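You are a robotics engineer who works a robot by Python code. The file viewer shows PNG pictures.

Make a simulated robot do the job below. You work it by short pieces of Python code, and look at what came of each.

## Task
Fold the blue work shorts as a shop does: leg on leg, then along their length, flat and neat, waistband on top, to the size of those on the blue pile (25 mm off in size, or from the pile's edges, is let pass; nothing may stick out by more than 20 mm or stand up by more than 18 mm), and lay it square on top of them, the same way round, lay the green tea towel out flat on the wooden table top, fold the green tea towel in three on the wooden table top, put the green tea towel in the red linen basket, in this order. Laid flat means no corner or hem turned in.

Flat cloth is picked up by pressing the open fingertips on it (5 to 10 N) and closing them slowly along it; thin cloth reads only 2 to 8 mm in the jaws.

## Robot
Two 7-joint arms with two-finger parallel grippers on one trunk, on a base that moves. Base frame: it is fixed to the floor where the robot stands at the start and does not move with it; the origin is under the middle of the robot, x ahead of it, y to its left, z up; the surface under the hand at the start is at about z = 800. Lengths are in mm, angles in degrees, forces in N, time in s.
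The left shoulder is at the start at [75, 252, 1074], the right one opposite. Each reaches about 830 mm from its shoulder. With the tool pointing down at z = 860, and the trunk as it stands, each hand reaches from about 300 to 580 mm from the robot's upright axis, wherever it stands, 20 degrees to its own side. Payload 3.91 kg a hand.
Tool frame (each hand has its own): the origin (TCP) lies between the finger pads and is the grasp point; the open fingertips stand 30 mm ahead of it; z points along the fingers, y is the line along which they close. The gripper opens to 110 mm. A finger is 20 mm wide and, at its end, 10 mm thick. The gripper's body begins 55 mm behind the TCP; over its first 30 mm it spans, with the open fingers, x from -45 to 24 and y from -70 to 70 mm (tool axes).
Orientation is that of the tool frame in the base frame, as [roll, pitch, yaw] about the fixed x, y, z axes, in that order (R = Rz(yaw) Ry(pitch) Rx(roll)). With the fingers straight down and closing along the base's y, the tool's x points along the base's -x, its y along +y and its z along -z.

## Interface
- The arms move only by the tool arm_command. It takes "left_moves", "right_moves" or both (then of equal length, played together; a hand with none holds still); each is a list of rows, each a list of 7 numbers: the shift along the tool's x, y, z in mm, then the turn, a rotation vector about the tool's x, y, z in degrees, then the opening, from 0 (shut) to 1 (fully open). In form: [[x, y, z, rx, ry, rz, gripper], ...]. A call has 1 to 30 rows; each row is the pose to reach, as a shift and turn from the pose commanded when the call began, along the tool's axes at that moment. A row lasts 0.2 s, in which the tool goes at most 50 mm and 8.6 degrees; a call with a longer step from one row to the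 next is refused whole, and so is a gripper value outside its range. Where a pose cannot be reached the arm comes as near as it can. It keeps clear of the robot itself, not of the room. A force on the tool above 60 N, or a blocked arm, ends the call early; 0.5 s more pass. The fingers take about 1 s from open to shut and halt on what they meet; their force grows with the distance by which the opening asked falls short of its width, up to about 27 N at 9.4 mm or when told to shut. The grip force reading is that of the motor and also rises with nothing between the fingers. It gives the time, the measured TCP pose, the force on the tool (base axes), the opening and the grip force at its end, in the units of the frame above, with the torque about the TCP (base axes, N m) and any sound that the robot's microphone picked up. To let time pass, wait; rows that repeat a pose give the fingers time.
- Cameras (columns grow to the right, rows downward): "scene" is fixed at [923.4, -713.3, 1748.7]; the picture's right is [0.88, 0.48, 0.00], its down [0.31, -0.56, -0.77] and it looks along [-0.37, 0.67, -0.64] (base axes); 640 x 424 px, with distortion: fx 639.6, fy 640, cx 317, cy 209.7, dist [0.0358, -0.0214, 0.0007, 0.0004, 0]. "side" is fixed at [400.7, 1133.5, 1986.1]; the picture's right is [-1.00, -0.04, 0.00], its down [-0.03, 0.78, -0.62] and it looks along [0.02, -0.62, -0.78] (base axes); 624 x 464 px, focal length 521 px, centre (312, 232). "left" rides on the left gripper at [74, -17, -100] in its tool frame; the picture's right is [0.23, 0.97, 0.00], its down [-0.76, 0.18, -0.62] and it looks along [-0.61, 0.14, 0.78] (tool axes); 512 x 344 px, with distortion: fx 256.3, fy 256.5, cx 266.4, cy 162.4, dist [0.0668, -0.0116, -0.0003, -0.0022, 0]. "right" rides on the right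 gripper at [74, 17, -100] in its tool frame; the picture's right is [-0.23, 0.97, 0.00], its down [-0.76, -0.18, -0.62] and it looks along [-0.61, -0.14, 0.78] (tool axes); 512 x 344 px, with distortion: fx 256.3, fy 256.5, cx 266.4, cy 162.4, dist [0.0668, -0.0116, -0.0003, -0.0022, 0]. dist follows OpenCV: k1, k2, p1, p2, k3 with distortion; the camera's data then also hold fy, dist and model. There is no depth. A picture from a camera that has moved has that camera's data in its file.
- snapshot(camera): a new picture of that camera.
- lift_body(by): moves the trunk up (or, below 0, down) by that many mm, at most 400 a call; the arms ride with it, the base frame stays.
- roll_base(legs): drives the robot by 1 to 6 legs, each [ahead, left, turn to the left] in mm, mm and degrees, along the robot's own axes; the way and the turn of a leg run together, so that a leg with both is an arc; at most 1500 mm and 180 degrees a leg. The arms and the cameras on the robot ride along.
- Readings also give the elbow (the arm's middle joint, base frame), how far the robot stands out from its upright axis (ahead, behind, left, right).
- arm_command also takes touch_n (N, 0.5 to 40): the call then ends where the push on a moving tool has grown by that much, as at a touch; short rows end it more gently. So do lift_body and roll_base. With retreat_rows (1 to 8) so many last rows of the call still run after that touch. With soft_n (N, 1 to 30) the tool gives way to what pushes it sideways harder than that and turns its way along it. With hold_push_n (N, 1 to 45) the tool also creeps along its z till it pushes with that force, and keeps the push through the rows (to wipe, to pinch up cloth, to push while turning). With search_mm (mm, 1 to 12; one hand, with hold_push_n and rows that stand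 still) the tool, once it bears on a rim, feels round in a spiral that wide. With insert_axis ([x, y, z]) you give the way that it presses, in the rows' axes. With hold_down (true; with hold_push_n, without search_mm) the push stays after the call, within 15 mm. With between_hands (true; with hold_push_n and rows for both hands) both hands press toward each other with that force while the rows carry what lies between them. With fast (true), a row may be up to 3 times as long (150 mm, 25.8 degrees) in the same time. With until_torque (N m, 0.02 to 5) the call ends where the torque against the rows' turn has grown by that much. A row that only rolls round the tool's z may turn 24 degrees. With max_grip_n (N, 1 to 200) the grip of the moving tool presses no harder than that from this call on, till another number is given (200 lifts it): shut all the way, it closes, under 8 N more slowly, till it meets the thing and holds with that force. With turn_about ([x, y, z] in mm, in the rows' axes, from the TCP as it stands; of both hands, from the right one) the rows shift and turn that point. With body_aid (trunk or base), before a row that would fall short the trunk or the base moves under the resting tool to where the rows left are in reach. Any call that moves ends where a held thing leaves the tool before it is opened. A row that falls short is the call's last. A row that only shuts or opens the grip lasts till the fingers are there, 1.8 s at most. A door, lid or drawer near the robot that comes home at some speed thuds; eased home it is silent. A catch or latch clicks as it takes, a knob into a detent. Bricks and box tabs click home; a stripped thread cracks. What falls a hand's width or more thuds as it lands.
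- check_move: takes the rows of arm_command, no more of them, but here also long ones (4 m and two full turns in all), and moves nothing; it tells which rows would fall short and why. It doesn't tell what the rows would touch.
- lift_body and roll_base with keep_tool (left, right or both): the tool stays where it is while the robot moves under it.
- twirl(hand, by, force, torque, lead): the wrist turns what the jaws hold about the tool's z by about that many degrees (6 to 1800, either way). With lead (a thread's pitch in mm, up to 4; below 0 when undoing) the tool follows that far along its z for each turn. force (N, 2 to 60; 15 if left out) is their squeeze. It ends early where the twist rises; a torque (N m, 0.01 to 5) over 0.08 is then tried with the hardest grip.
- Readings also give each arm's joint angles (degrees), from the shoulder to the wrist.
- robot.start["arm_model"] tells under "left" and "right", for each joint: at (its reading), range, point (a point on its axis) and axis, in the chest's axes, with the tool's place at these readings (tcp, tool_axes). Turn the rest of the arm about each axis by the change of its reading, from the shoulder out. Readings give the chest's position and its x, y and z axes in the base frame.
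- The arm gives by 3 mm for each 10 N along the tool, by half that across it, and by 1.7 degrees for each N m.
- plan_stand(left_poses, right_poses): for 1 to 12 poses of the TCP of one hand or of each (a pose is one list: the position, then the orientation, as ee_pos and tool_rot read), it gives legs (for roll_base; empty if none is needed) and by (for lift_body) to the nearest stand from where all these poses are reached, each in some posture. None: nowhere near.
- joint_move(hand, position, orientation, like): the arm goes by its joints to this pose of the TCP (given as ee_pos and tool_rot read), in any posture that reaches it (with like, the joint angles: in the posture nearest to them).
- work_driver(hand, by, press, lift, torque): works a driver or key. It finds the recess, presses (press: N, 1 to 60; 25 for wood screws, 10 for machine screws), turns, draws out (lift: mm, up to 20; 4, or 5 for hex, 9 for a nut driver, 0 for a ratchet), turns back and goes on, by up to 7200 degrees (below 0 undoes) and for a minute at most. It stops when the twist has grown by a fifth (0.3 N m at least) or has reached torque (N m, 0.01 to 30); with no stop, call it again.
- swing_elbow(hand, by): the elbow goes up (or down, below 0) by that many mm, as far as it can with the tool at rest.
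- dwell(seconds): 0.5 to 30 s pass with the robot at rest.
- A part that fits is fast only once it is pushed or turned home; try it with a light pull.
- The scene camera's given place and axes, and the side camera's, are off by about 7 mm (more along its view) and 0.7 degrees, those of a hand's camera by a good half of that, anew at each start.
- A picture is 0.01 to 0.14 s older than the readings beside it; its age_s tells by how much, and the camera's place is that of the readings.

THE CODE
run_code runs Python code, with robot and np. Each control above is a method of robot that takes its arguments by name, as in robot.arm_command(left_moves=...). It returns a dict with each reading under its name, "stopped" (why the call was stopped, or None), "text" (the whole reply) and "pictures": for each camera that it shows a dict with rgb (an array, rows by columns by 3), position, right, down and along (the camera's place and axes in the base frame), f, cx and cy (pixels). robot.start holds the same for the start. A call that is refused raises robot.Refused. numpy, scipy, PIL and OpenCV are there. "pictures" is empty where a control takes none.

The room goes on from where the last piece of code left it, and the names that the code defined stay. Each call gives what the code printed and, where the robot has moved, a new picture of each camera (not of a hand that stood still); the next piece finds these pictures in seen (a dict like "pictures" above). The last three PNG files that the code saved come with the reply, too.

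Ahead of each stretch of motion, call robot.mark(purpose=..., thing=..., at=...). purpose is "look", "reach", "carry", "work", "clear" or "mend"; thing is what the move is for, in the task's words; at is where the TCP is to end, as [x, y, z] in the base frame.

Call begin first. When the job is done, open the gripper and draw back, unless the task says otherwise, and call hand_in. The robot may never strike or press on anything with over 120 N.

Request:
begin()

```text
The code runs in /workdir/runs/start0.
time_s: 0.0
left_ee_pos: [459.4, 292.5, 1132.8]
left_tool_rot: [-179.5, 0.1, 179.9]
left_ft_force: [0.0, 0.0, 0.0]
left_torque: [0.0, 0.0, 0.0]
left_finger_gap: 110.0
left_finger_force: 0.0
left_joint angles: [-2.0, 131.9, 57.1, 99.6, 126.5, -96.8, 43.0]
left_elbow: [222.0, 483.0, 1266.0]
right_ee_pos: [424.1, -71.2, 1138.5]
right_tool_rot: [179.9, -0.3, -179.9]
right_ft_force: [0.0, 0.0, 0.0]
right_torque: [0.0, 0.0, 0.0]
right_finger_gap: 110.0
right_finger_force: 0.1
right_joint angles: [155.2, 23.6, -87.1, 97.2, -56.4, 101.4, -102.1]
right_elbow: [338.2, -358.2, 1251.9]
trunk travel left (down, up): [-338.0, 176.0]
robot x, y, heading: [1.9, 2.9, 0.1]
stands out: [510.0, 310.0, 560.0, 420.0]
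chest position: [58.0, 0.2, 1084.7]
chest axes: [[0.8526, 0.0, -0.5225], [0.0, 1.0, 0.0], [0.5225, 0.0, 0.8526]]
at 0 s; pictures: scene, right, left, side
```

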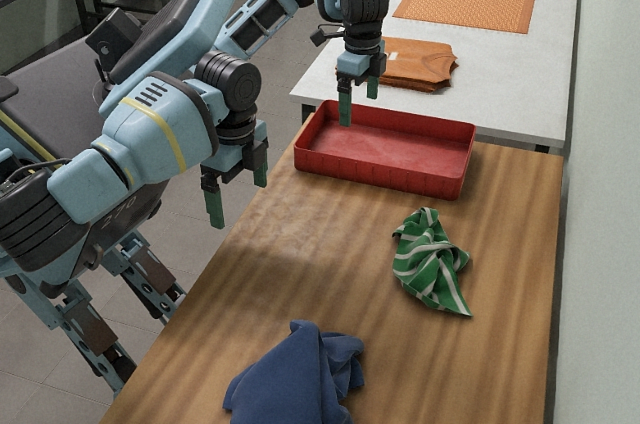

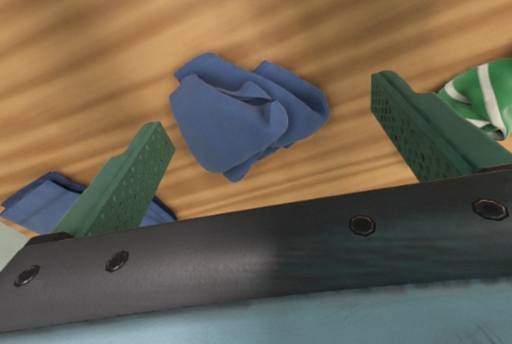

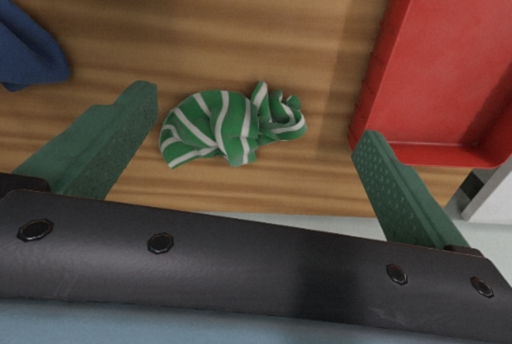

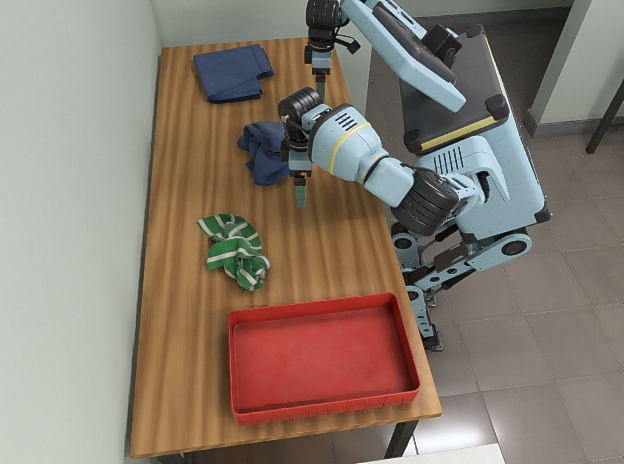

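```python
import numpy as np, cv2, json
from PIL import Image
print(robot.start.keys())
for k,v in robot.start['pictures'].items():
    print(k,{a:(b if a!='rgb' else b.shape) for a,b in v.items()})
print(robot.start['arm_model'])
print(robot.start['text'])
def save(name,rgb,s=2,crop=None):
    im=Image.fromarray(np.asarray(rgb).astype(np.uint8))
    if crop: im=im.crop(crop)
    im=im.resize((int(im.width*s),int(im.height*s)),Image.LANCZOS); im.save(name)
P=robot.start['pictures']
save('a.png',P['scene']['rgb'],2)
save('b.png',P['side']['rgb'],2)
```

```text
dict_keys(['stopped', 'text', 'time_s', 'left_ee_pos', 'left_tool_rot', 'left_ft_force', 'left_torque', 'left_finger_gap', 'left_finger_force', 'left_joint angles', 'left_elbow', 'right_ee_pos', 'right_tool_rot', 'right_ft_force', 'right_torque', 'right_finger_gap', 'right_finger_force', 'right_joint angles', 'right_elbow', 'trunk travel left (down, up)', 'robot x, y, heading', 'stands out', 'chest position', 'chest axes', 'pictures', 'arm_model'])
scene {'position': array([ 923.4, -713.3, 1748.7]), 'right': array([0.875 , 0.4841, 0.    ]), 'down': array([ 0.3095, -0.5594, -0.769 ]), 'along': array([-0.3723,  0.6729, -0.6393]), 'f': 639.6, 'cx': 317.0, 'cy': 209.7, 'fy': 640.0, 'dist': array([ 0.0358, -0.0214,  0.0007,  0.0004,  0.    ]), 'model': 'radial', 'age_s': 0.076, 'rgb': (424, 640, 3)}
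right {'position': array([ 351.1,  -55.1, 1240.2]), 'right': array([0.2262, 0.9741, 0.0011]), 'down': array([ 0.7643, -0.1782,  0.6198]), 'along': array([ 0.6039, -0.1394, -0.7847]), 'f': 256.3, 'cx': 266.4, 'cy': 162.4, 'fy': 256.5, 'dist': array([ 0.0668, -0.0116, -0.0003, -0.0022,  0.    ]), 'model': 'radial', 'age_s': 0.032, 'rgb': (344, 512, 3)}
left {'position': array([ 386.4,  276.5, 1233.3]), 'right': array([-0.2265,  0.974 , -0.0095]), 'down': array([0.7603, 0.1828, 0.6234]), 'along': array([ 0.6089,  0.1339, -0.7818]), 'f': 256.3, 'cx': 266.4, 'cy': 162.4, 'fy': 256.5, 'dist': array([ 0.0668, -0.0116, -0.0003, -0.0022,  0.    ]), 'model': 'radial', 'age_s': 0.038, 'rgb': (344, 512, 3)}
side {'position': array([ 400.7, 1133.5, 1986.1]), 'right': array([-0.9994, -0.0359,  0.    ]), 'down': array([-0.0281,  0.782 , -0.6227]), 'along': array([ 0.0223, -0.6223, -0.7825]), 'f': 521.2, 'cx': 312.0, 'cy': 232.0, 'age_s': 0.072, 'rgb': (464, 624, 3)}
{'left': {'at': [-1.98, 131.87, 57.13, 99.6, 126.54, -96.83, 43.02], 'range': [[-66.0, 170.0], [-23.0, 147.0], [-147.0, 147.0], [2.0, 144.0], [-164.0, 164.0], [-115.0, 115.0], [-172.0, 172.0]], 'point': [[20.0, 182.0, 0.0], [20.0, 252.0, 0.0], [22.3, 326.3, 66.6], [44.6, 483.0, 240.2], [102.4, 435.7, 310.8], [217.7, 294.3, 412.4], [246.6, 293.8, 365.6]], 'axis': [[0.0, -1.0, 0.0], [0.9994, 0.0, -0.0345], [-0.023, -0.7447, -0.6671], [0.8254, 0.3623, -0.4329], [-0.5523, 0.677, -0.4865], [-0.5853, -0.7305, -0.3519], [-0.5237, 0.0092, 0.8518]], 'slides': [False, False, False, False, False, False, False], 'tcp': [317.3, 292.5, 250.6], 'tool_axes': [[-0.8519, 0.0009, -0.5238], [0.0056, 1.0, -0.0074], [0.5237, -0.0092, -0.8518]]}, 'right': {'at': [155.2, 23.57, -87.08, 97.22, -56.43, 101.36, -102.12], 'range': [[-66.0, 170.0], [-23.0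, 147.0], [-147.0, 147.0], [2.0, 144.0], [-164.0, 164.0], [-115.0, 115.0], [-172.0, 172.0]], 'point': [[20.0, -182.0, 0.0], [20.0, -252.0, 0.0], [58.4, -291.9, 83.1], [151.6, -357.6, 288.4], [170.5, -271.9, 341.8], [185.6, -71.7, 399.5], [214.1, -71.6, 352.5]], 'axis': [[0.0, -1.0, 0.0], [0.9078, 0.0, -0.4194], [0.3844, -0.3999, 0.832], [-0.9152, -0.0467, 0.4003], [0.0719, 0.9584, 0.2763], [-0.8365, 0.2089, -0.5066], [0.5184, 0.002, -0.8551]], 'slides': [False, False, False, False, False, False, False], 'tcp': [284.1, -71.3, 237.1], 'tool_axes': [[-0.8551, -0.0011, -0.5185], [-0.002, 1.0, 0.0012], [0.5184, 0.002, -0.8551]]}}
time_s: 0.0
left_ee_pos: [459.4, 292.5, 1132.8]
left_tool_rot: [-179.5, 0.1, 179.9]
left_ft_force: [0.0, 0.0, 0.0]
left_torque: [0.0, 0.0, 0.0]
left_finger_gap: 110.0
left_finger_force: 0.0
left_joint angles: [-2.0, 131.9, 57.1, 99.6, 126.5, -96.8, 43.0]
left_elbow: [222.0, 483.0, 1266.0]
right_ee_pos: [424.1, -71.2, 1138.5]
right_tool_rot: [179.9, -0.3, -179.9]
right_ft_force: [0.0, 0.0, 0.0]
right_torque: [0.0, 0.0, 0.0]
right_finger_gap: 110.0
right_finger_force: 0.1
right_joint angles: [155.2, 23.6, -87.1, 97.2, -56.4, 101.4, -102.1]
right_elbow: [338.2, -358.2, 1251.9]
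trunk travel left (down, up): [-338.0, 176.0]
robot x, y, heading: [1.9, 2.9, 0.1]
stands out: [510.0, 310.0, 560.0, 420.0]
chest position: [58.0, 0.2, 1084.7]
chest axes: [[0.8526, 0.0, -0.5225], [0.0, 1.0, 0.0], [0.5225, 0.0, 0.8526]]
at 0 s; pictures: a.png, b.png
```

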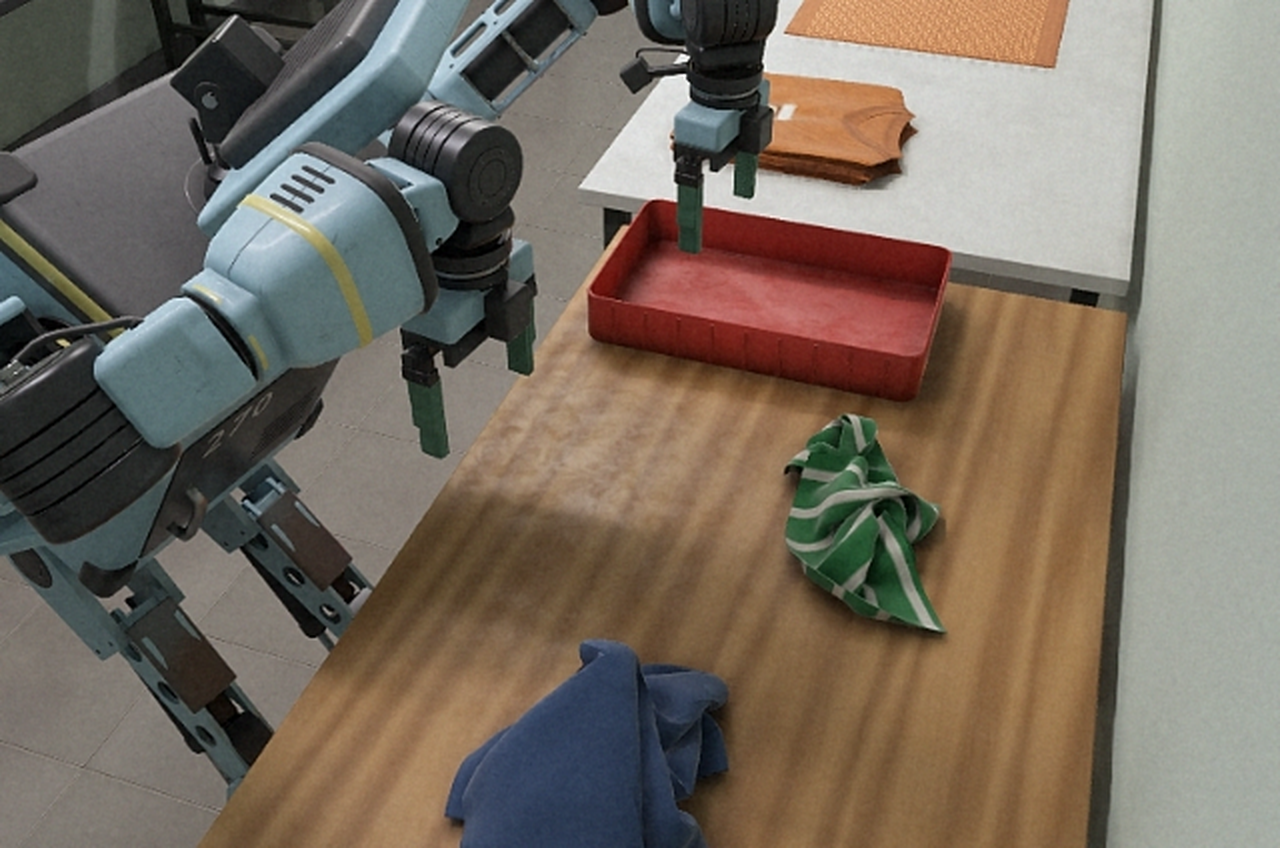

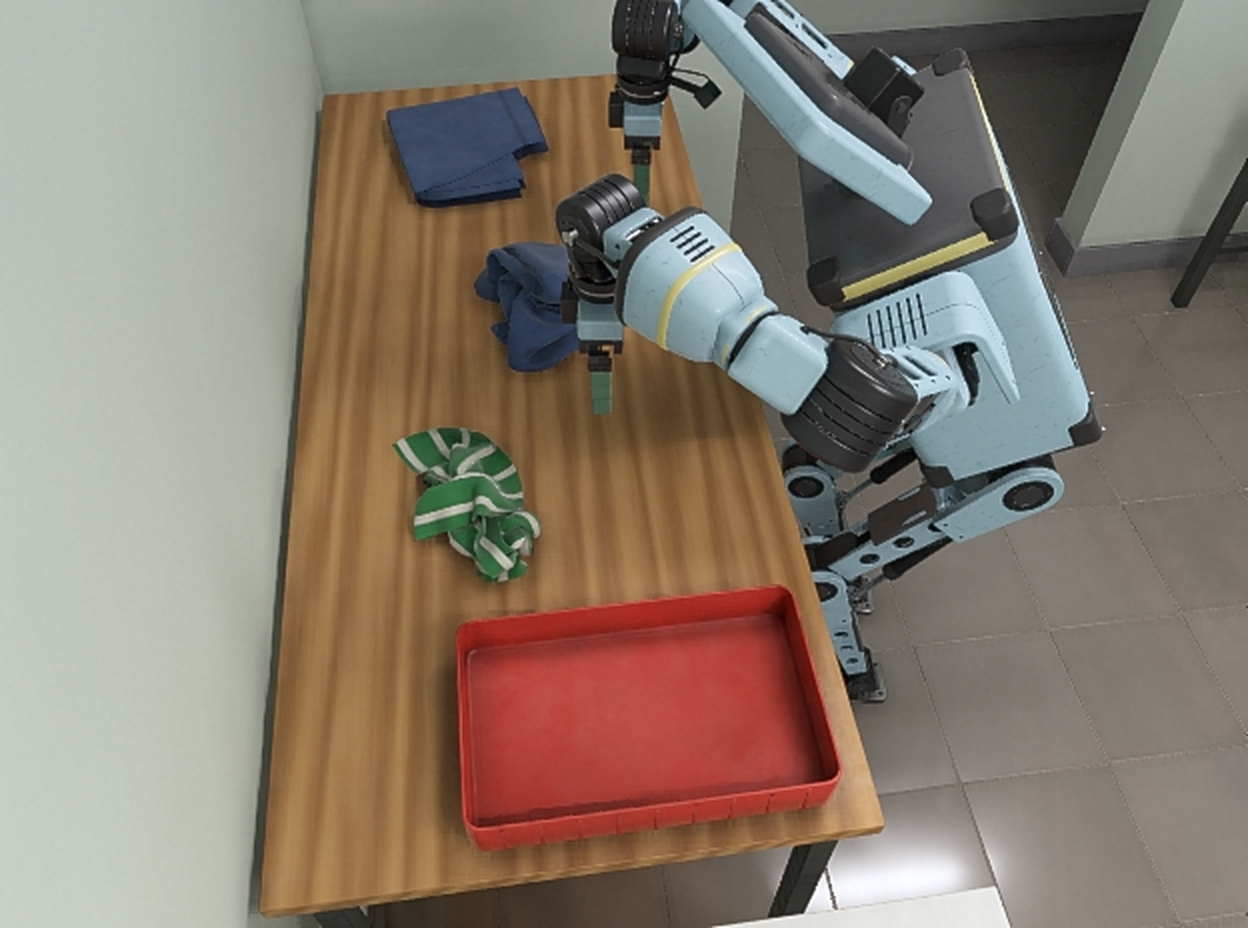

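```python
from scipy.spatial.transform import Rotation as Rot
from PIL import ImageDraw
def proj(c,pts):
    pts=np.atleast_2d(np.asarray(pts,float)); d=pts-np.asarray(c['position'])
    X=d@np.asarray(c['right']);Y=d@np.asarray(c['down']);Z=d@np.asarray(c['along'])
    x=X/Z;y=Y/Z
    if c.get('dist') is not None:
        k1,k2,p1,p2,k3=c['dist']; r2=x*x+y*y; rad=1+k1*r2+k2*r2**2+k3*r2**3
        x,y=x*rad+2*p1*x*y+p2*(r2+2*x*x), y*rad+p1*(r2+2*y*y)+2*p2*x*y
        bad=(r2>2.2)
    else: bad=np.zeros(len(x),bool)
    u=c['f']*x+c['cx']; v=c.get('fy',c['f'])*y+c['cy']
    bad|=Z<=1
    u=np.where(bad,-1e4,u);v=np.where(bad,-1e4,v)
    return np.stack([u,v],1)
def ray(c,u,v):
    K=np.array([[c['f'],0,c['cx']],[0,c.get('fy',c['f']),c['cy']],[0,0,1.]])
    D=np.asarray(c['dist'],float) if c.get('dist') is not None else np.zeros(5)
    x,y=cv2.undistortPoints(np.array([[[u,v]]],float),K,D)[0,0]
    d=x*np.asarray(c['right'])+y*np.asarray(c['down'])+np.asarray(c['along'])
    return np.asarray(c['position'],float),d/np.linalg.norm(d)
def hit(c,u,v,z=800):
    o,d=ray(c,u,v); return o+d*(z-o[2])/d[2]
def tri(*obs):
    A=np.zeros((3,3));b=np.zeros(3);rs=[]
    for c,u,v in obs:
        o,d=ray(c,u,v);M=np.eye(3)-np.outer(d,d);A+=M;b+=M@o;rs.append((o,M))
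    p=np.linalg.solve(A,b)
    return p,[round(float(np.linalg.norm(M@(p-o))),1) for o,M in rs]
def ortho(c,x0,x1,y0,y1,z=800,s=1.0,grid=100,name=None,gain=1.0):
    # picture as the robot sees it: up = +x, left = +y
    W=int((y1-y0)*s);H=int((x1-x0)*s)
    ys=y1-(np.arange(W)+.5)/s; xs=x1-(np.arange(H)+.5)/s
    YY,XX=np.meshgrid(ys,xs)
    uv=proj(c,np.stack([XX.ravel(),YY.ravel(),np.full(XX.size,z)],1)).astype(np.float32)
    im=cv2.remap(np.asarray(c['rgb']).astype(np.uint8),uv[:,0].reshape(H,W),uv[:,1].reshape(H,W),cv2.INTER_CUBIC)
    if gain!=1: im=np.clip(im.astype(float)*gain,0,255).astype(np.uint8)
    I=Image.fromarray(im)
    if grid:
        D=ImageDraw.Draw(I,'RGBA')
        for x in range(int(np.ceil(x0/grid))*grid,int(x1)+1,grid):
            r=(x1-x)*s; D.line([(0,r),(W,r)],fill=(255,255,255,60)); D.text((2,r-11),str(x),fill=(255,255,0,255))
        for y in range(int(np.ceil(y0/grid))*grid,int(y1)+1,grid):
            r=(y1-y)*s; D.line([(r,0),(r,H)],fill=(255,255,255,60)); D.text((r+2,2),str(y),fill=(255,255,0,255))
    if name: I.save(name)
    return I
ortho(P['side'],100,1050,-1150,850,s=0.75,name='a.png')
ortho(P['scene'],100,1050,-1150,850,s=0.75,name='b.png')
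ortho(P['right'],100,1050,-1150,850,s=0.75,name='c.png')
```

```text
at 0 s; pictures: a.png, b.png, c.png
```

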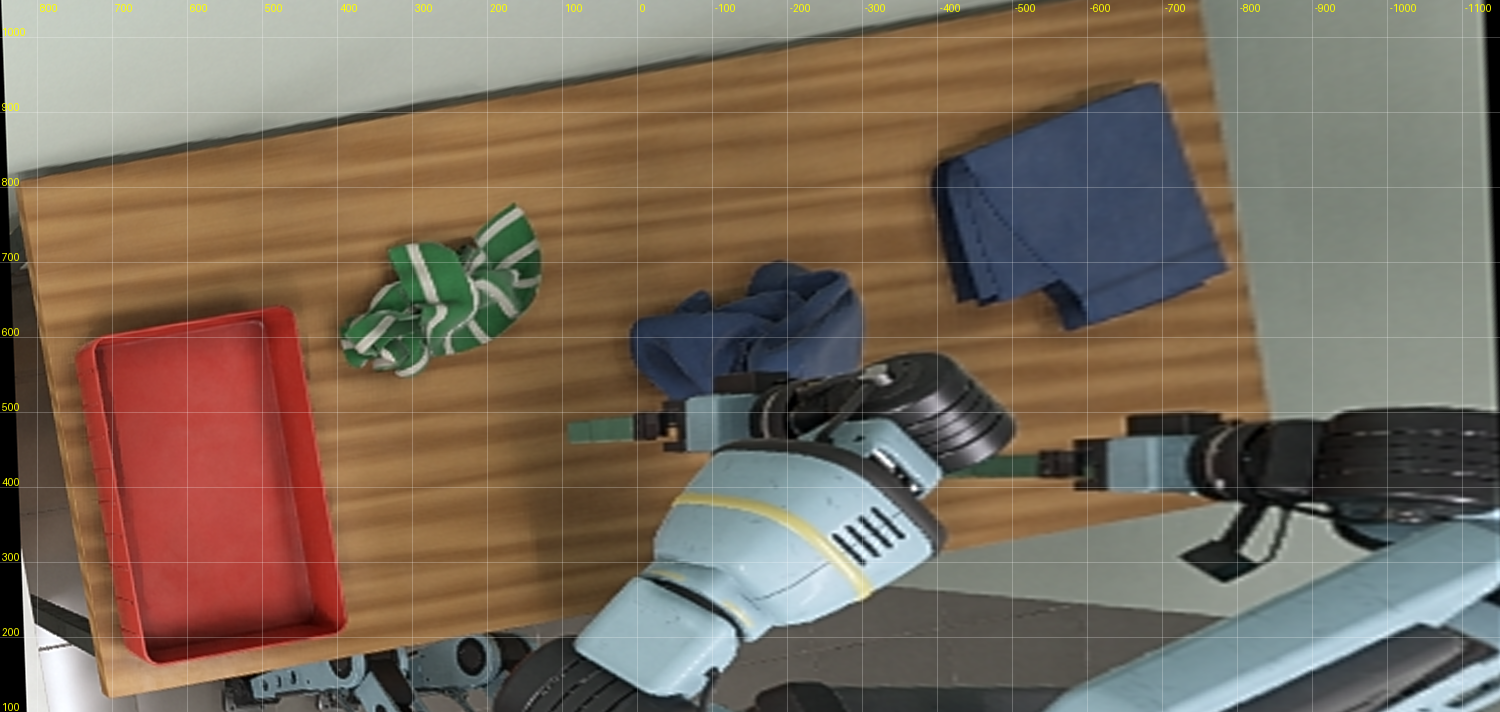

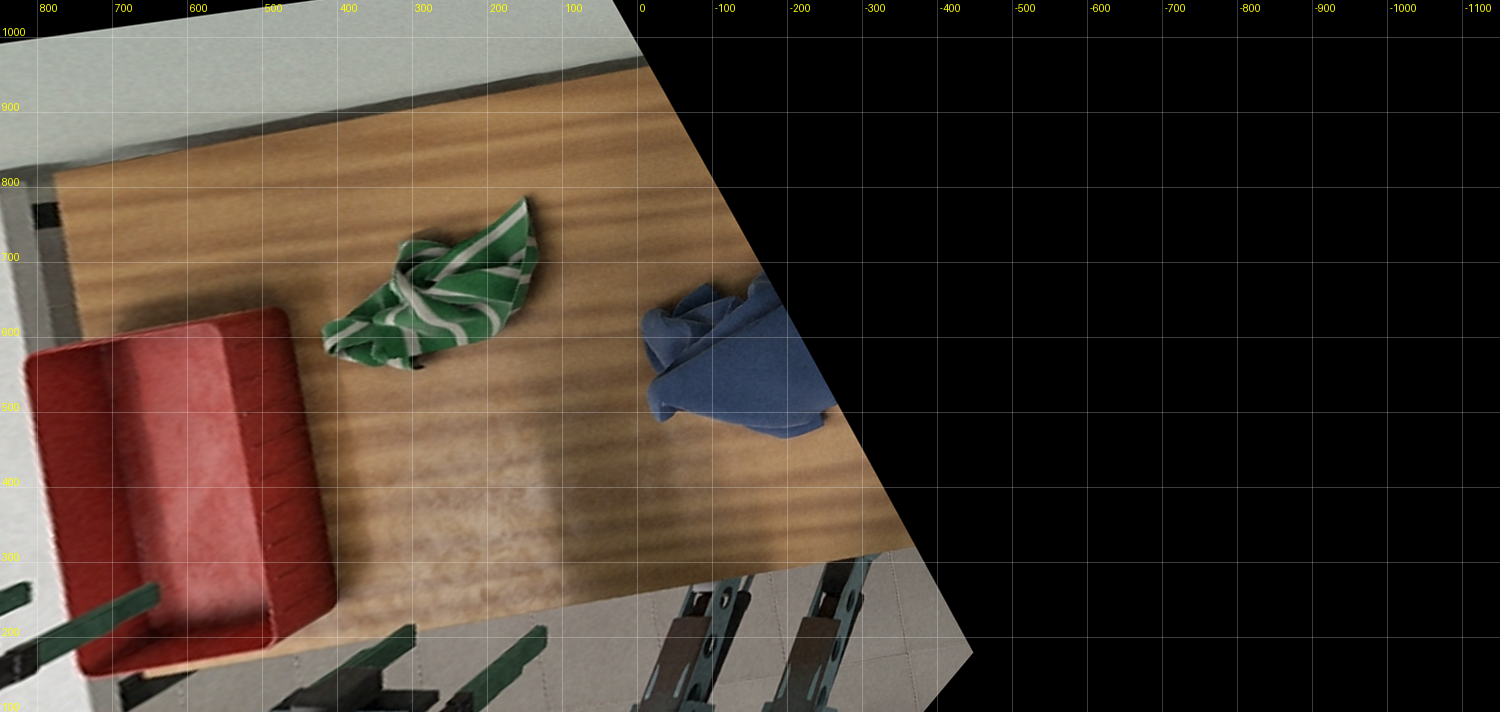

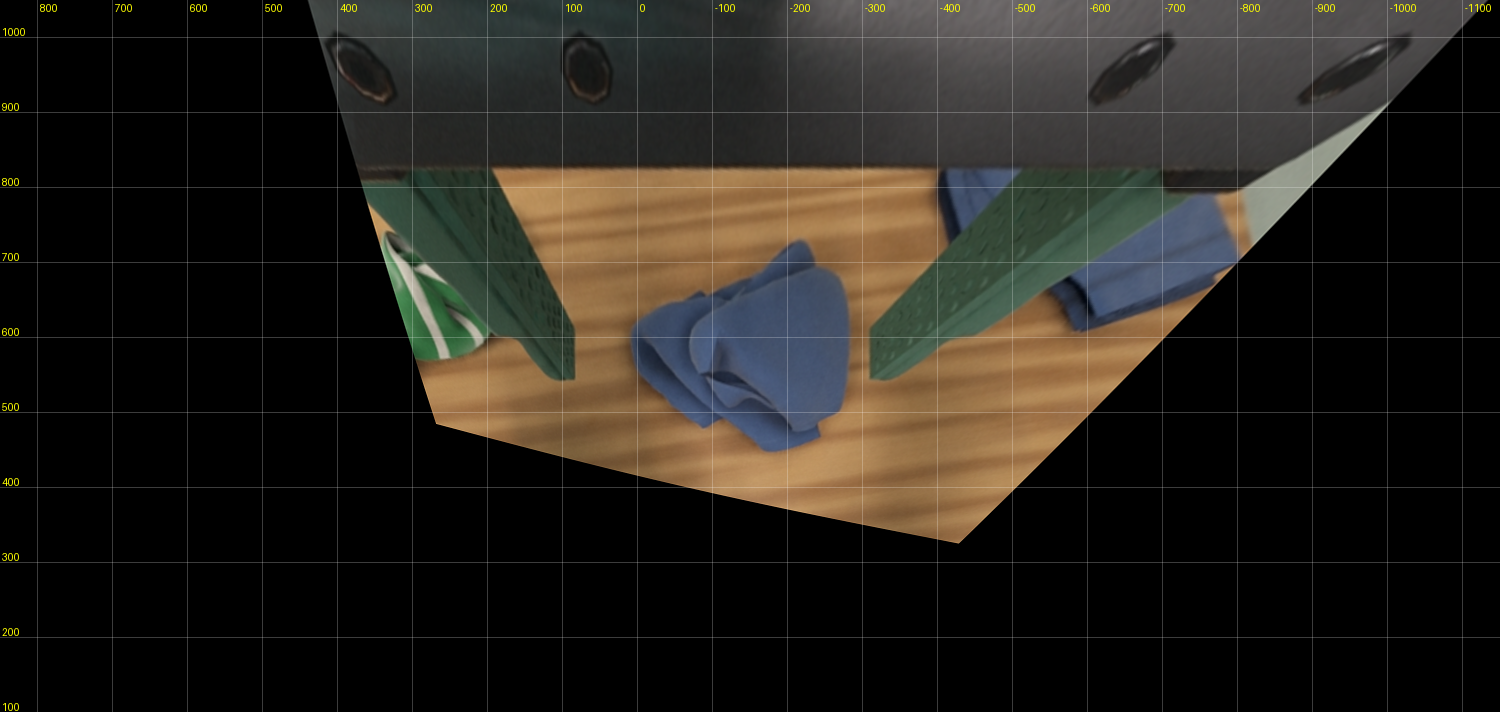

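```python
def snap(cam,n=1):
    ims=[]
    for i in range(n):
        r=robot.snapshot(camera=cam); c=dict(r['pictures'][cam]); ims.append(np.asarray(c['rgb']).astype(float))
    c['rgb']=np.clip(np.mean(ims,0)+.5,0,255).astype(np.uint8)
    return c
def gam(rgb,g=0.65,k=1.0):
    return np.clip(255*(np.asarray(rgb)/255.*k)**g,0,255).astype(np.uint8)
S=snap('side',4); C=snap('scene',4); Rr=snap('right',4); Ll=snap('left',4)
S0,C0,R0,L0=S,C,Rr,Ll
save('a.png',gam(S['rgb'],.6,1.3),9,(180,30,290,115))
save('b.png',gam(Rr['rgb'],.7,1.3),5,(150,35,350,200))
save('c.png',gam(C['rgb'],.6,1.3),6,(200,305,390,424))
```

```text
at 0 s; pictures: a.png, b.png, c.png
```

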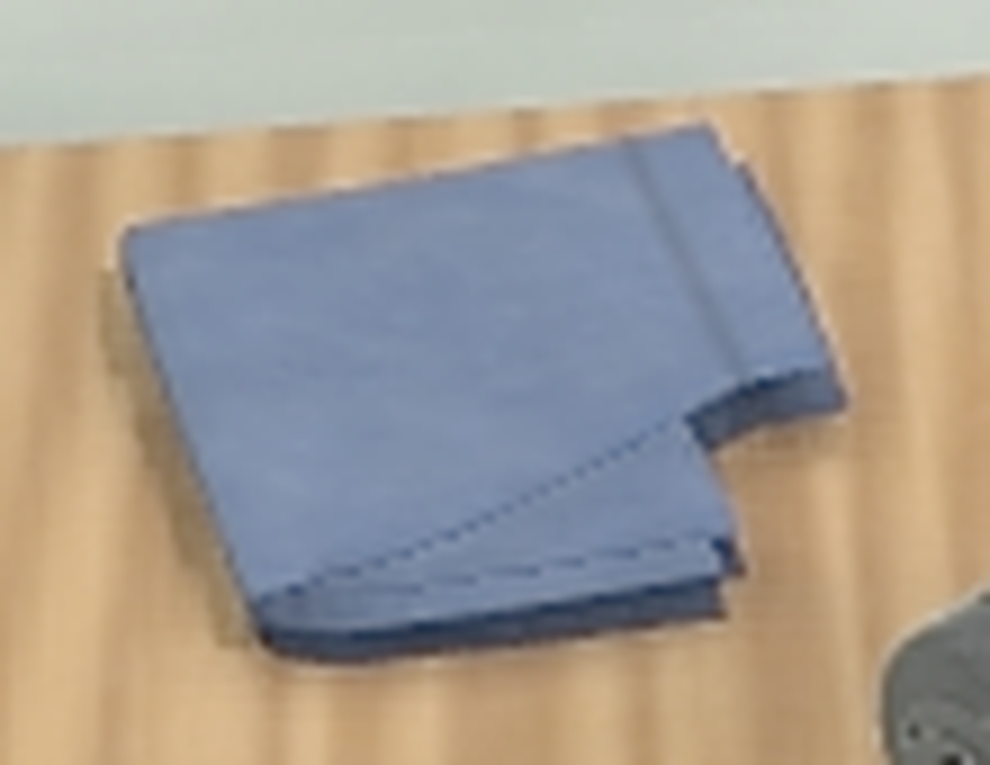

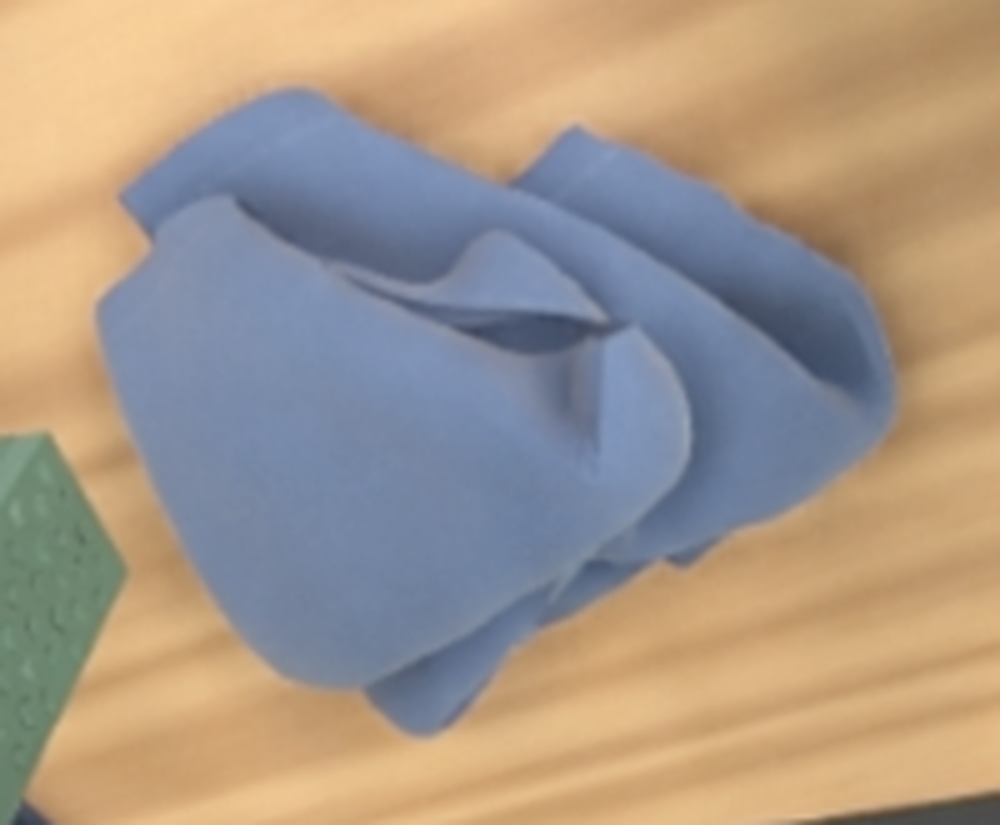

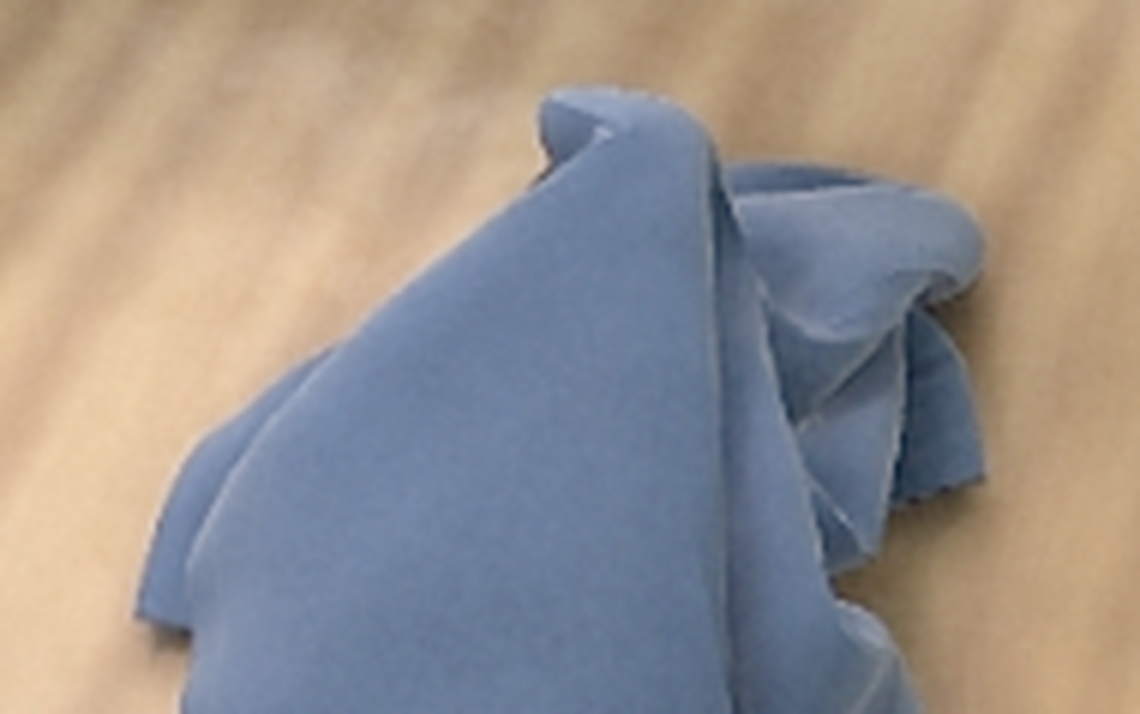

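```python
import datetime
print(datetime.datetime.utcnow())
def snapf(cam,n=1):
    ims=[]
    for i in range(n):
        r=robot.snapshot(camera=cam); c=dict(r['pictures'][cam]); ims.append(np.asarray(c['rgb']).astype(np.float32))
    c['rgbf']=np.mean(ims,0); c['rgb']=np.clip(c['rgbf']+.5,0,255).astype(np.uint8)
    return c
def enh(c,crop,s,name,k=4,sig=4):
    im=np.asarray(c.get('rgbf',c['rgb'])).astype(np.float32)[crop[1]:crop[3],crop[0]:crop[2]]
    im=cv2.resize(im,None,fx=s,fy=s,interpolation=cv2.INTER_CUBIC)
    g=np.log(np.clip(im.mean(2),1,None)); d=g-cv2.GaussianBlur(g,(0,0),sig*s)
    out=255*(np.clip(im,0,255)/255*1.3)**0.7*np.exp(np.clip(d*k,-0.6,0.6))[...,None]
    Image.fromarray(np.clip(out,0,255).astype(np.uint8)).save(name)
Rr=snapf('right',12);S=snapf('side',12);Ll=snapf('left',8)
enh(Rr,(160,40,340,195),6,'a.png',k=4,sig=2)
enh(S,(225,110,305,195),11,'b.png',k=2,sig=3)
enh(Ll,(0,0,100,110),8,'c.png',k=3,sig=3)
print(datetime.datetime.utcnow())
```

```text
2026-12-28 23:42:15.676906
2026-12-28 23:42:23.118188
at 0 s; pictures: a.png, b.png, c.png
```

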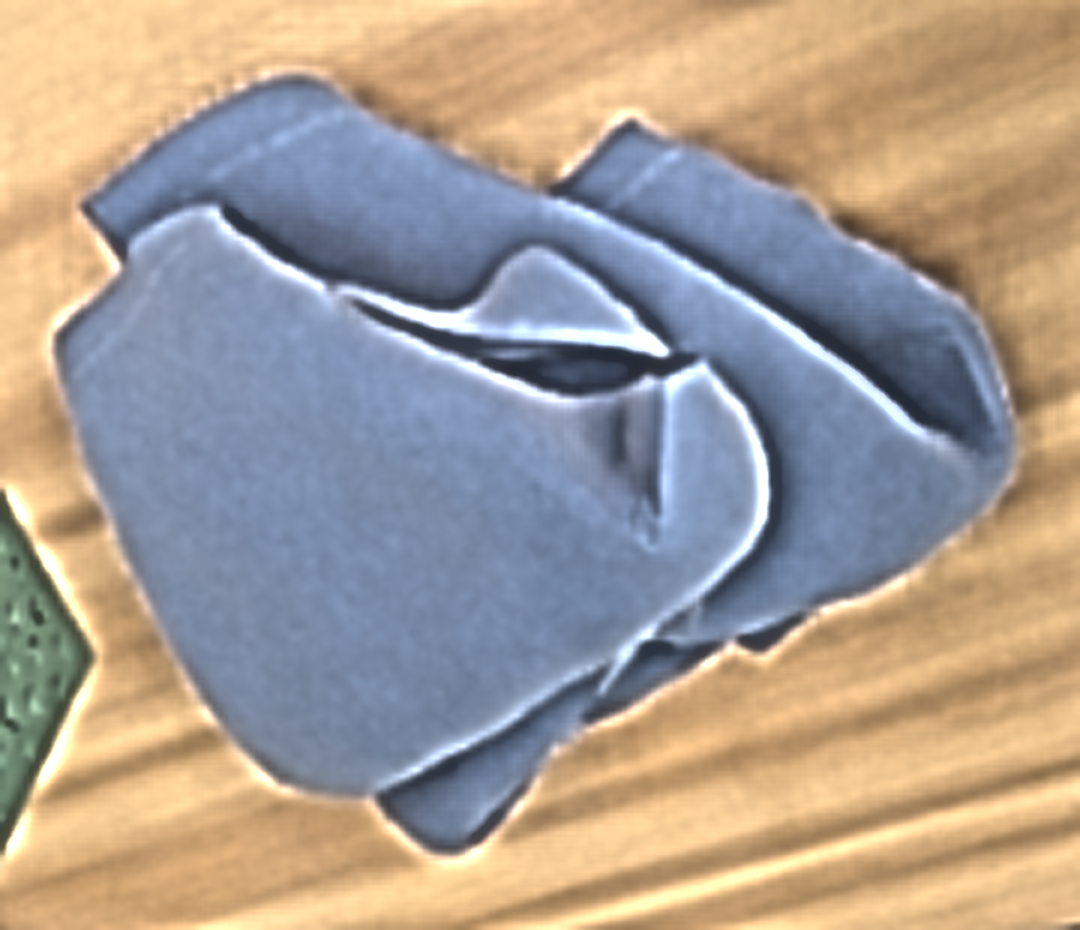

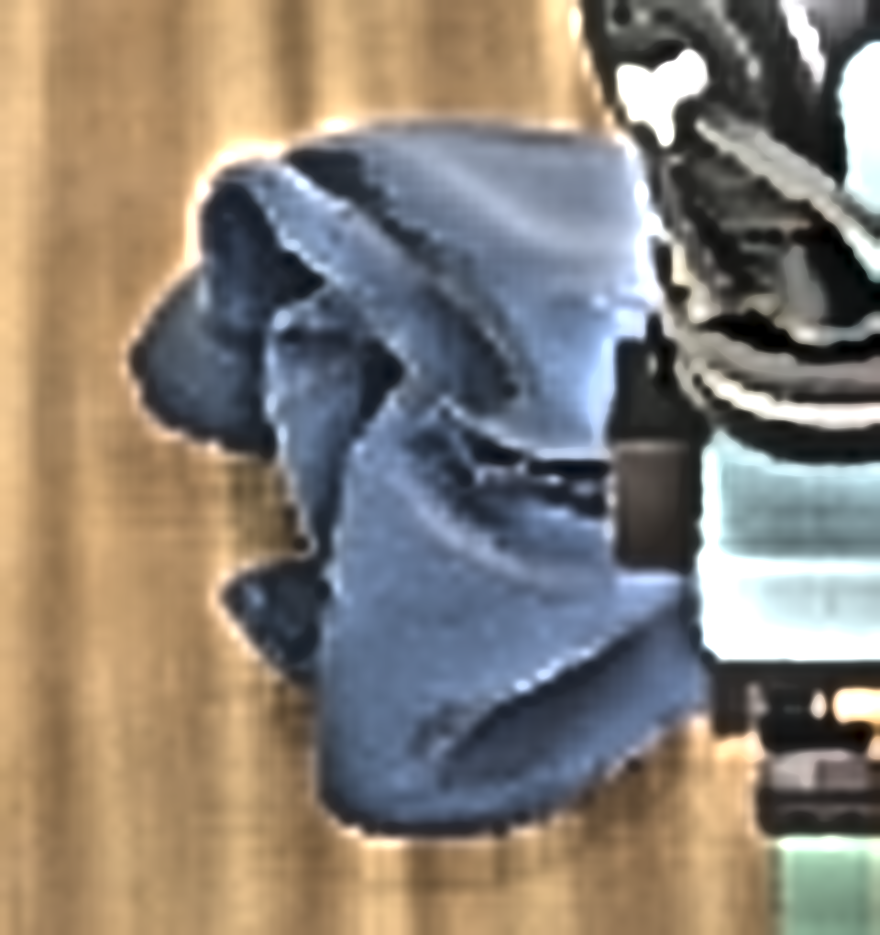

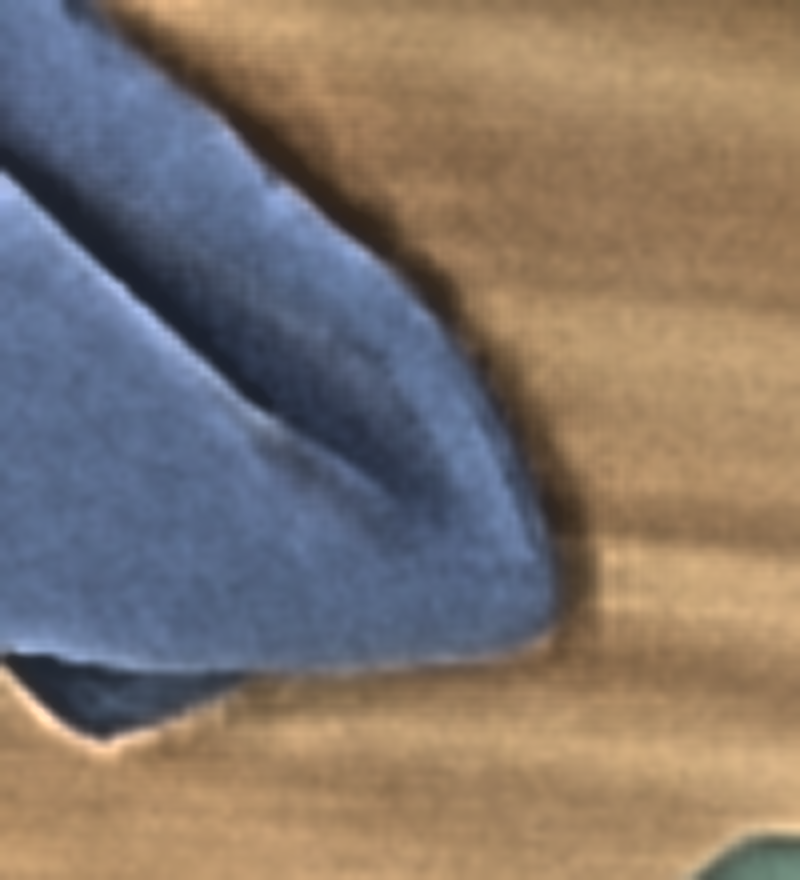

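```python
from scipy.optimize import least_squares
AM=robot.start['arm_model']
ST=dict(robot.start)
def Rm(rpy): return Rot.from_euler('xyz',rpy,degrees=True).as_matrix()
def rpy(R): return Rot.from_matrix(R).as_euler('xyz',degrees=True)
def rv(ax,deg):
    ax=np.asarray(ax,float); ax=ax/np.linalg.norm(ax); t=np.radians(deg)
    K=np.array([[0,-ax[2],ax[1]],[ax[2],0,-ax[0]],[-ax[1],ax[0],0]])
    return np.eye(3)+np.sin(t)*K+(1-np.cos(t))*K@K
def fk(h,q,chest=None,pts=False):
    m=AM[h];R=np.eye(3);t=np.zeros(3);J=[]
    for i in range(7):
        p=np.array(m['point'][i]);Ri=rv(m['axis'][i],q[i]-m['at'][i])
        J.append(R@p+t)
        t=t+R@(p-Ri@p);R=R@Ri
    p=R@np.array(m['tcp'])+t; Rt=R@np.array(m['tool_axes']).T
    if chest is None: chest=(np.array(ST['chest position']),np.array(ST['chest axes']).T)
    cp,cR=chest
    if pts: return cp+cR@p,cR@Rt,[cp+cR@j for j in J]
    return cp+cR@p,cR@Rt
def ik(h,p,R,q0=None,chest=None,w=0.02):
    m=AM[h];lo=np.array(m['range'])[:,0]+3;hi=np.array(m['range'])[:,1]-3
    if q0 is None:q0=ST[h+'_joint angles']
    q0=np.clip(q0,lo+.1,hi-.1)
    def f(q):
        pp,RR=fk(h,q,chest); return np.r_[pp-p,Rot.from_matrix(RR@R.T).as_rotvec()*200,w*(q-q0)]
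    s=least_squares(f,q0,bounds=(lo,hi),max_nfev=60)
    return s.x,np.linalg.norm(s.fun[:3]),np.degrees(np.linalg.norm(s.fun[3:6])/200)
def TR(yaw=0,tilt=0,tdir=None):
    # fingers down; yaw: way the hand camera looks; tilt: fingers lean toward heading tdir
    R=rv([0,0,1],yaw)@np.diag([-1.,1,-1])
    if tilt:
        if tdir is None: tdir=yaw
        a=np.radians(tdir); R=rv([np.sin(a),-np.cos(a),0],tilt)@R
    return R
for h in ('left','right'): print(fk(h,ST[h+'_joint angles'])[0],ST[h+'_ee_pos'])
def pose(h): return np.array(ST[h+'_ee_pos'],float),Rm(ST[h+'_tool_rot'])
def relrow(p0,R0,p,R,g): return list(map(float,np.r_[R0.T@(np.asarray(p)-p0),np.degrees(Rot.from_matrix(R0.T@R).as_rotvec()),g]))
def chk(h,p,R):
    p0,R0=pose(h); r=robot.check_move(**{h+'_moves':[relrow(p0,R0,p,R,1.0)]}); return r['text']
for x in (300,580,650,700,750):
    for tl in (0,30):
        q,e,a=ik('right',np.array([x,-200,830.]),TR(0,tl))
        print(x,tl,q.round(0),round(e,1),round(a,1),'|',chk('right',[x,-200,830],TR(0,tl))[:300])
```

```text
[ 459.67395628  292.69265571 1132.3137547 ] [459.4, 292.5, 1132.8]
[ 424.18498877  -71.42701457 1138.42089402] [424.1, -71.2, 1138.5]
300 0 [ 133.   49. -117.  141.  -94.   74.  -90.] 18.2 4.9 | right hand would fall short: row 1 (row 1: joint 4 at its end (1 is at the shoulder); short by 56.0 mm and 0.0 degrees; the last pose is in reach with the trunk moved by 50.0 mm; with body_aid the robot looks for a place from which the rows are in reach)
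300 30 [ 138.   31. -127.  141. -116.   77.  -64.] 69.3 16.7 | right hand would fall short: row 1 (row 1: joint 4 at its end (1 is at the shoulder); short by 153.0 mm and 13.0 degrees; the last pose is in reach with the trunk moved by 150.0 mm; with body_aid the robot looks for a place from which the rows are in reach)
580 0 [ 127.   34. -107.   86.  -84.   76. -129.] 0.0 0.0 | every row is in reach
580 30 [ 126.   43. -109.  109. -123.   64. -102.] 0.0 0.0 | every row is in reach
650 0 [ 124.   23. -106.   62.  -80.   78. -143.] 0.0 0.0 | every row is in reach
650 30 [ 126.   36. -111.   92. -116.   57. -112.] 0.0 0.0 | every row is in reach
700 0 [ 121.   11. -106.   34.  -77.   81. -158.] 0.0 0.0 | every row is in reach
700 30 [ 126.   29. -112.   77. -108.   53. -122.] 0.0 0.0 | every row is in reach
750 0 [ 117.    1.  -93.   12.  -88.   80. -169.] 19.4 5.2 | right hand would fall short: row 1 (row 1: the arm is stretched; short by 51.0 mm and 0.0 degrees; no clear posture reaches the last pose from here; it does with the base 100.0 mm ahead and 0.0 to the left; it does with the tool turned by [0.0, -30.0, 0.0] degrees about the base axes; with body_aid 
750 30 [ 124.   21. -112.   59.  -99.   50. -134.] 0.0 0.0 | every row is in reach
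at 0 s; pictures: scene, side
```

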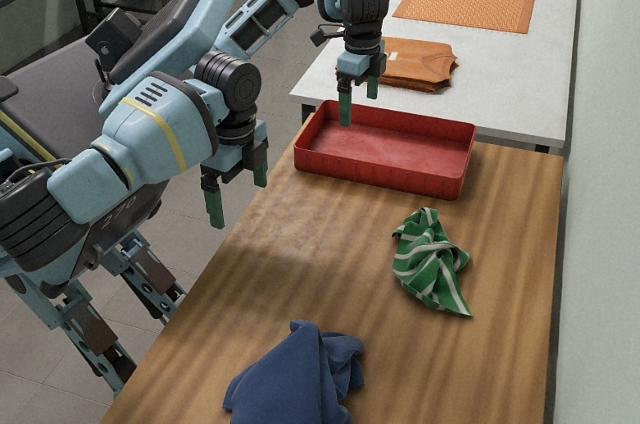

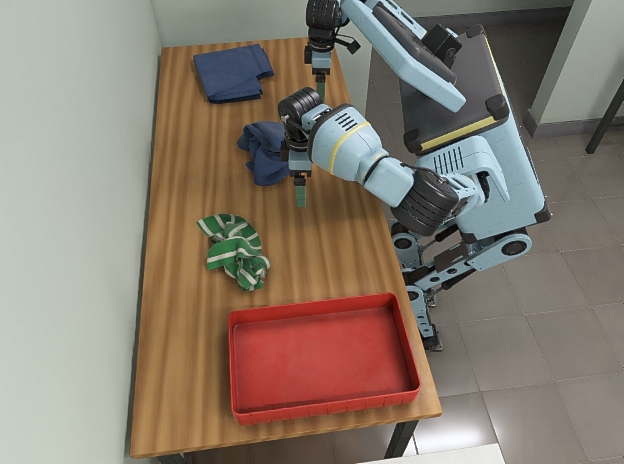

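```python
C=snapf('scene',8)
print('far corner',tri((C,364.2,385),(S,245.5,164.1),(Rr,286.7,149.2),(Ll,13.1,92.8)))
print(' hands only',tri((Rr,286.7,149.2),(Ll,13.1,92.8)))
print('hem corner near',tri((C,200+137/6,305+615/6),(Rr,160+83/6,40+205/6)))
print('crotch?',tri((C,200+600/6,305+130/6),(Rr,160+665/6,40+365/6)))
print('far fold', tri((S,225+130/11,110+360/11),(Rr,160+445/6,40+855/6)))
print('left fold', tri((Ll,555/8,610/8),(Rr,160+1015/6,40+450/6)))
print('towel corner',tri((C,472.5,316.5),(S,196.5,222),(Ll,170,169)))
print('table corner',tri((C,563.5,156),(S,130.5,455.5)))
enh(C,(200,305,390,424),6,'a.png',k=2,sig=3)
enh(C,(380,195,485,325),8,'b.png',k=0,sig=3)
enh(Ll,(145,65,320,185),6,'c.png',k=0,sig=3)
```

```text
far corner (array([667.70403633, -89.84285238, 800.74965674]), [6.3, 8.4, 6.6, 11.6])
 hands only (array([655.53190052, -82.68056573, 822.43121445]), [5.2, 5.2])
hem corner near (array([ 475.17451264, -244.90310887,  788.41385475]), [4.7, 4.7])
crotch? (array([531.47291876, -82.37763731, 857.39058937]), [7.8, 7.8])
far fold (array([ 714.6402707 , -209.01123462,  796.4451843 ]), [16.8, 16.8])
left fold (array([603.02893781,   6.53338146, 819.06236232]), [7.7, 7.7])
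towel corner (array([786.2009125 , 153.2686739 , 795.42507721]), [1.9, 8.9, 7.8])
table corner (array([815.66140186, 817.25957681, 775.74317053]), [1.7, 1.7])
at 0 s; pictures: a.png, b.png, c.png
```

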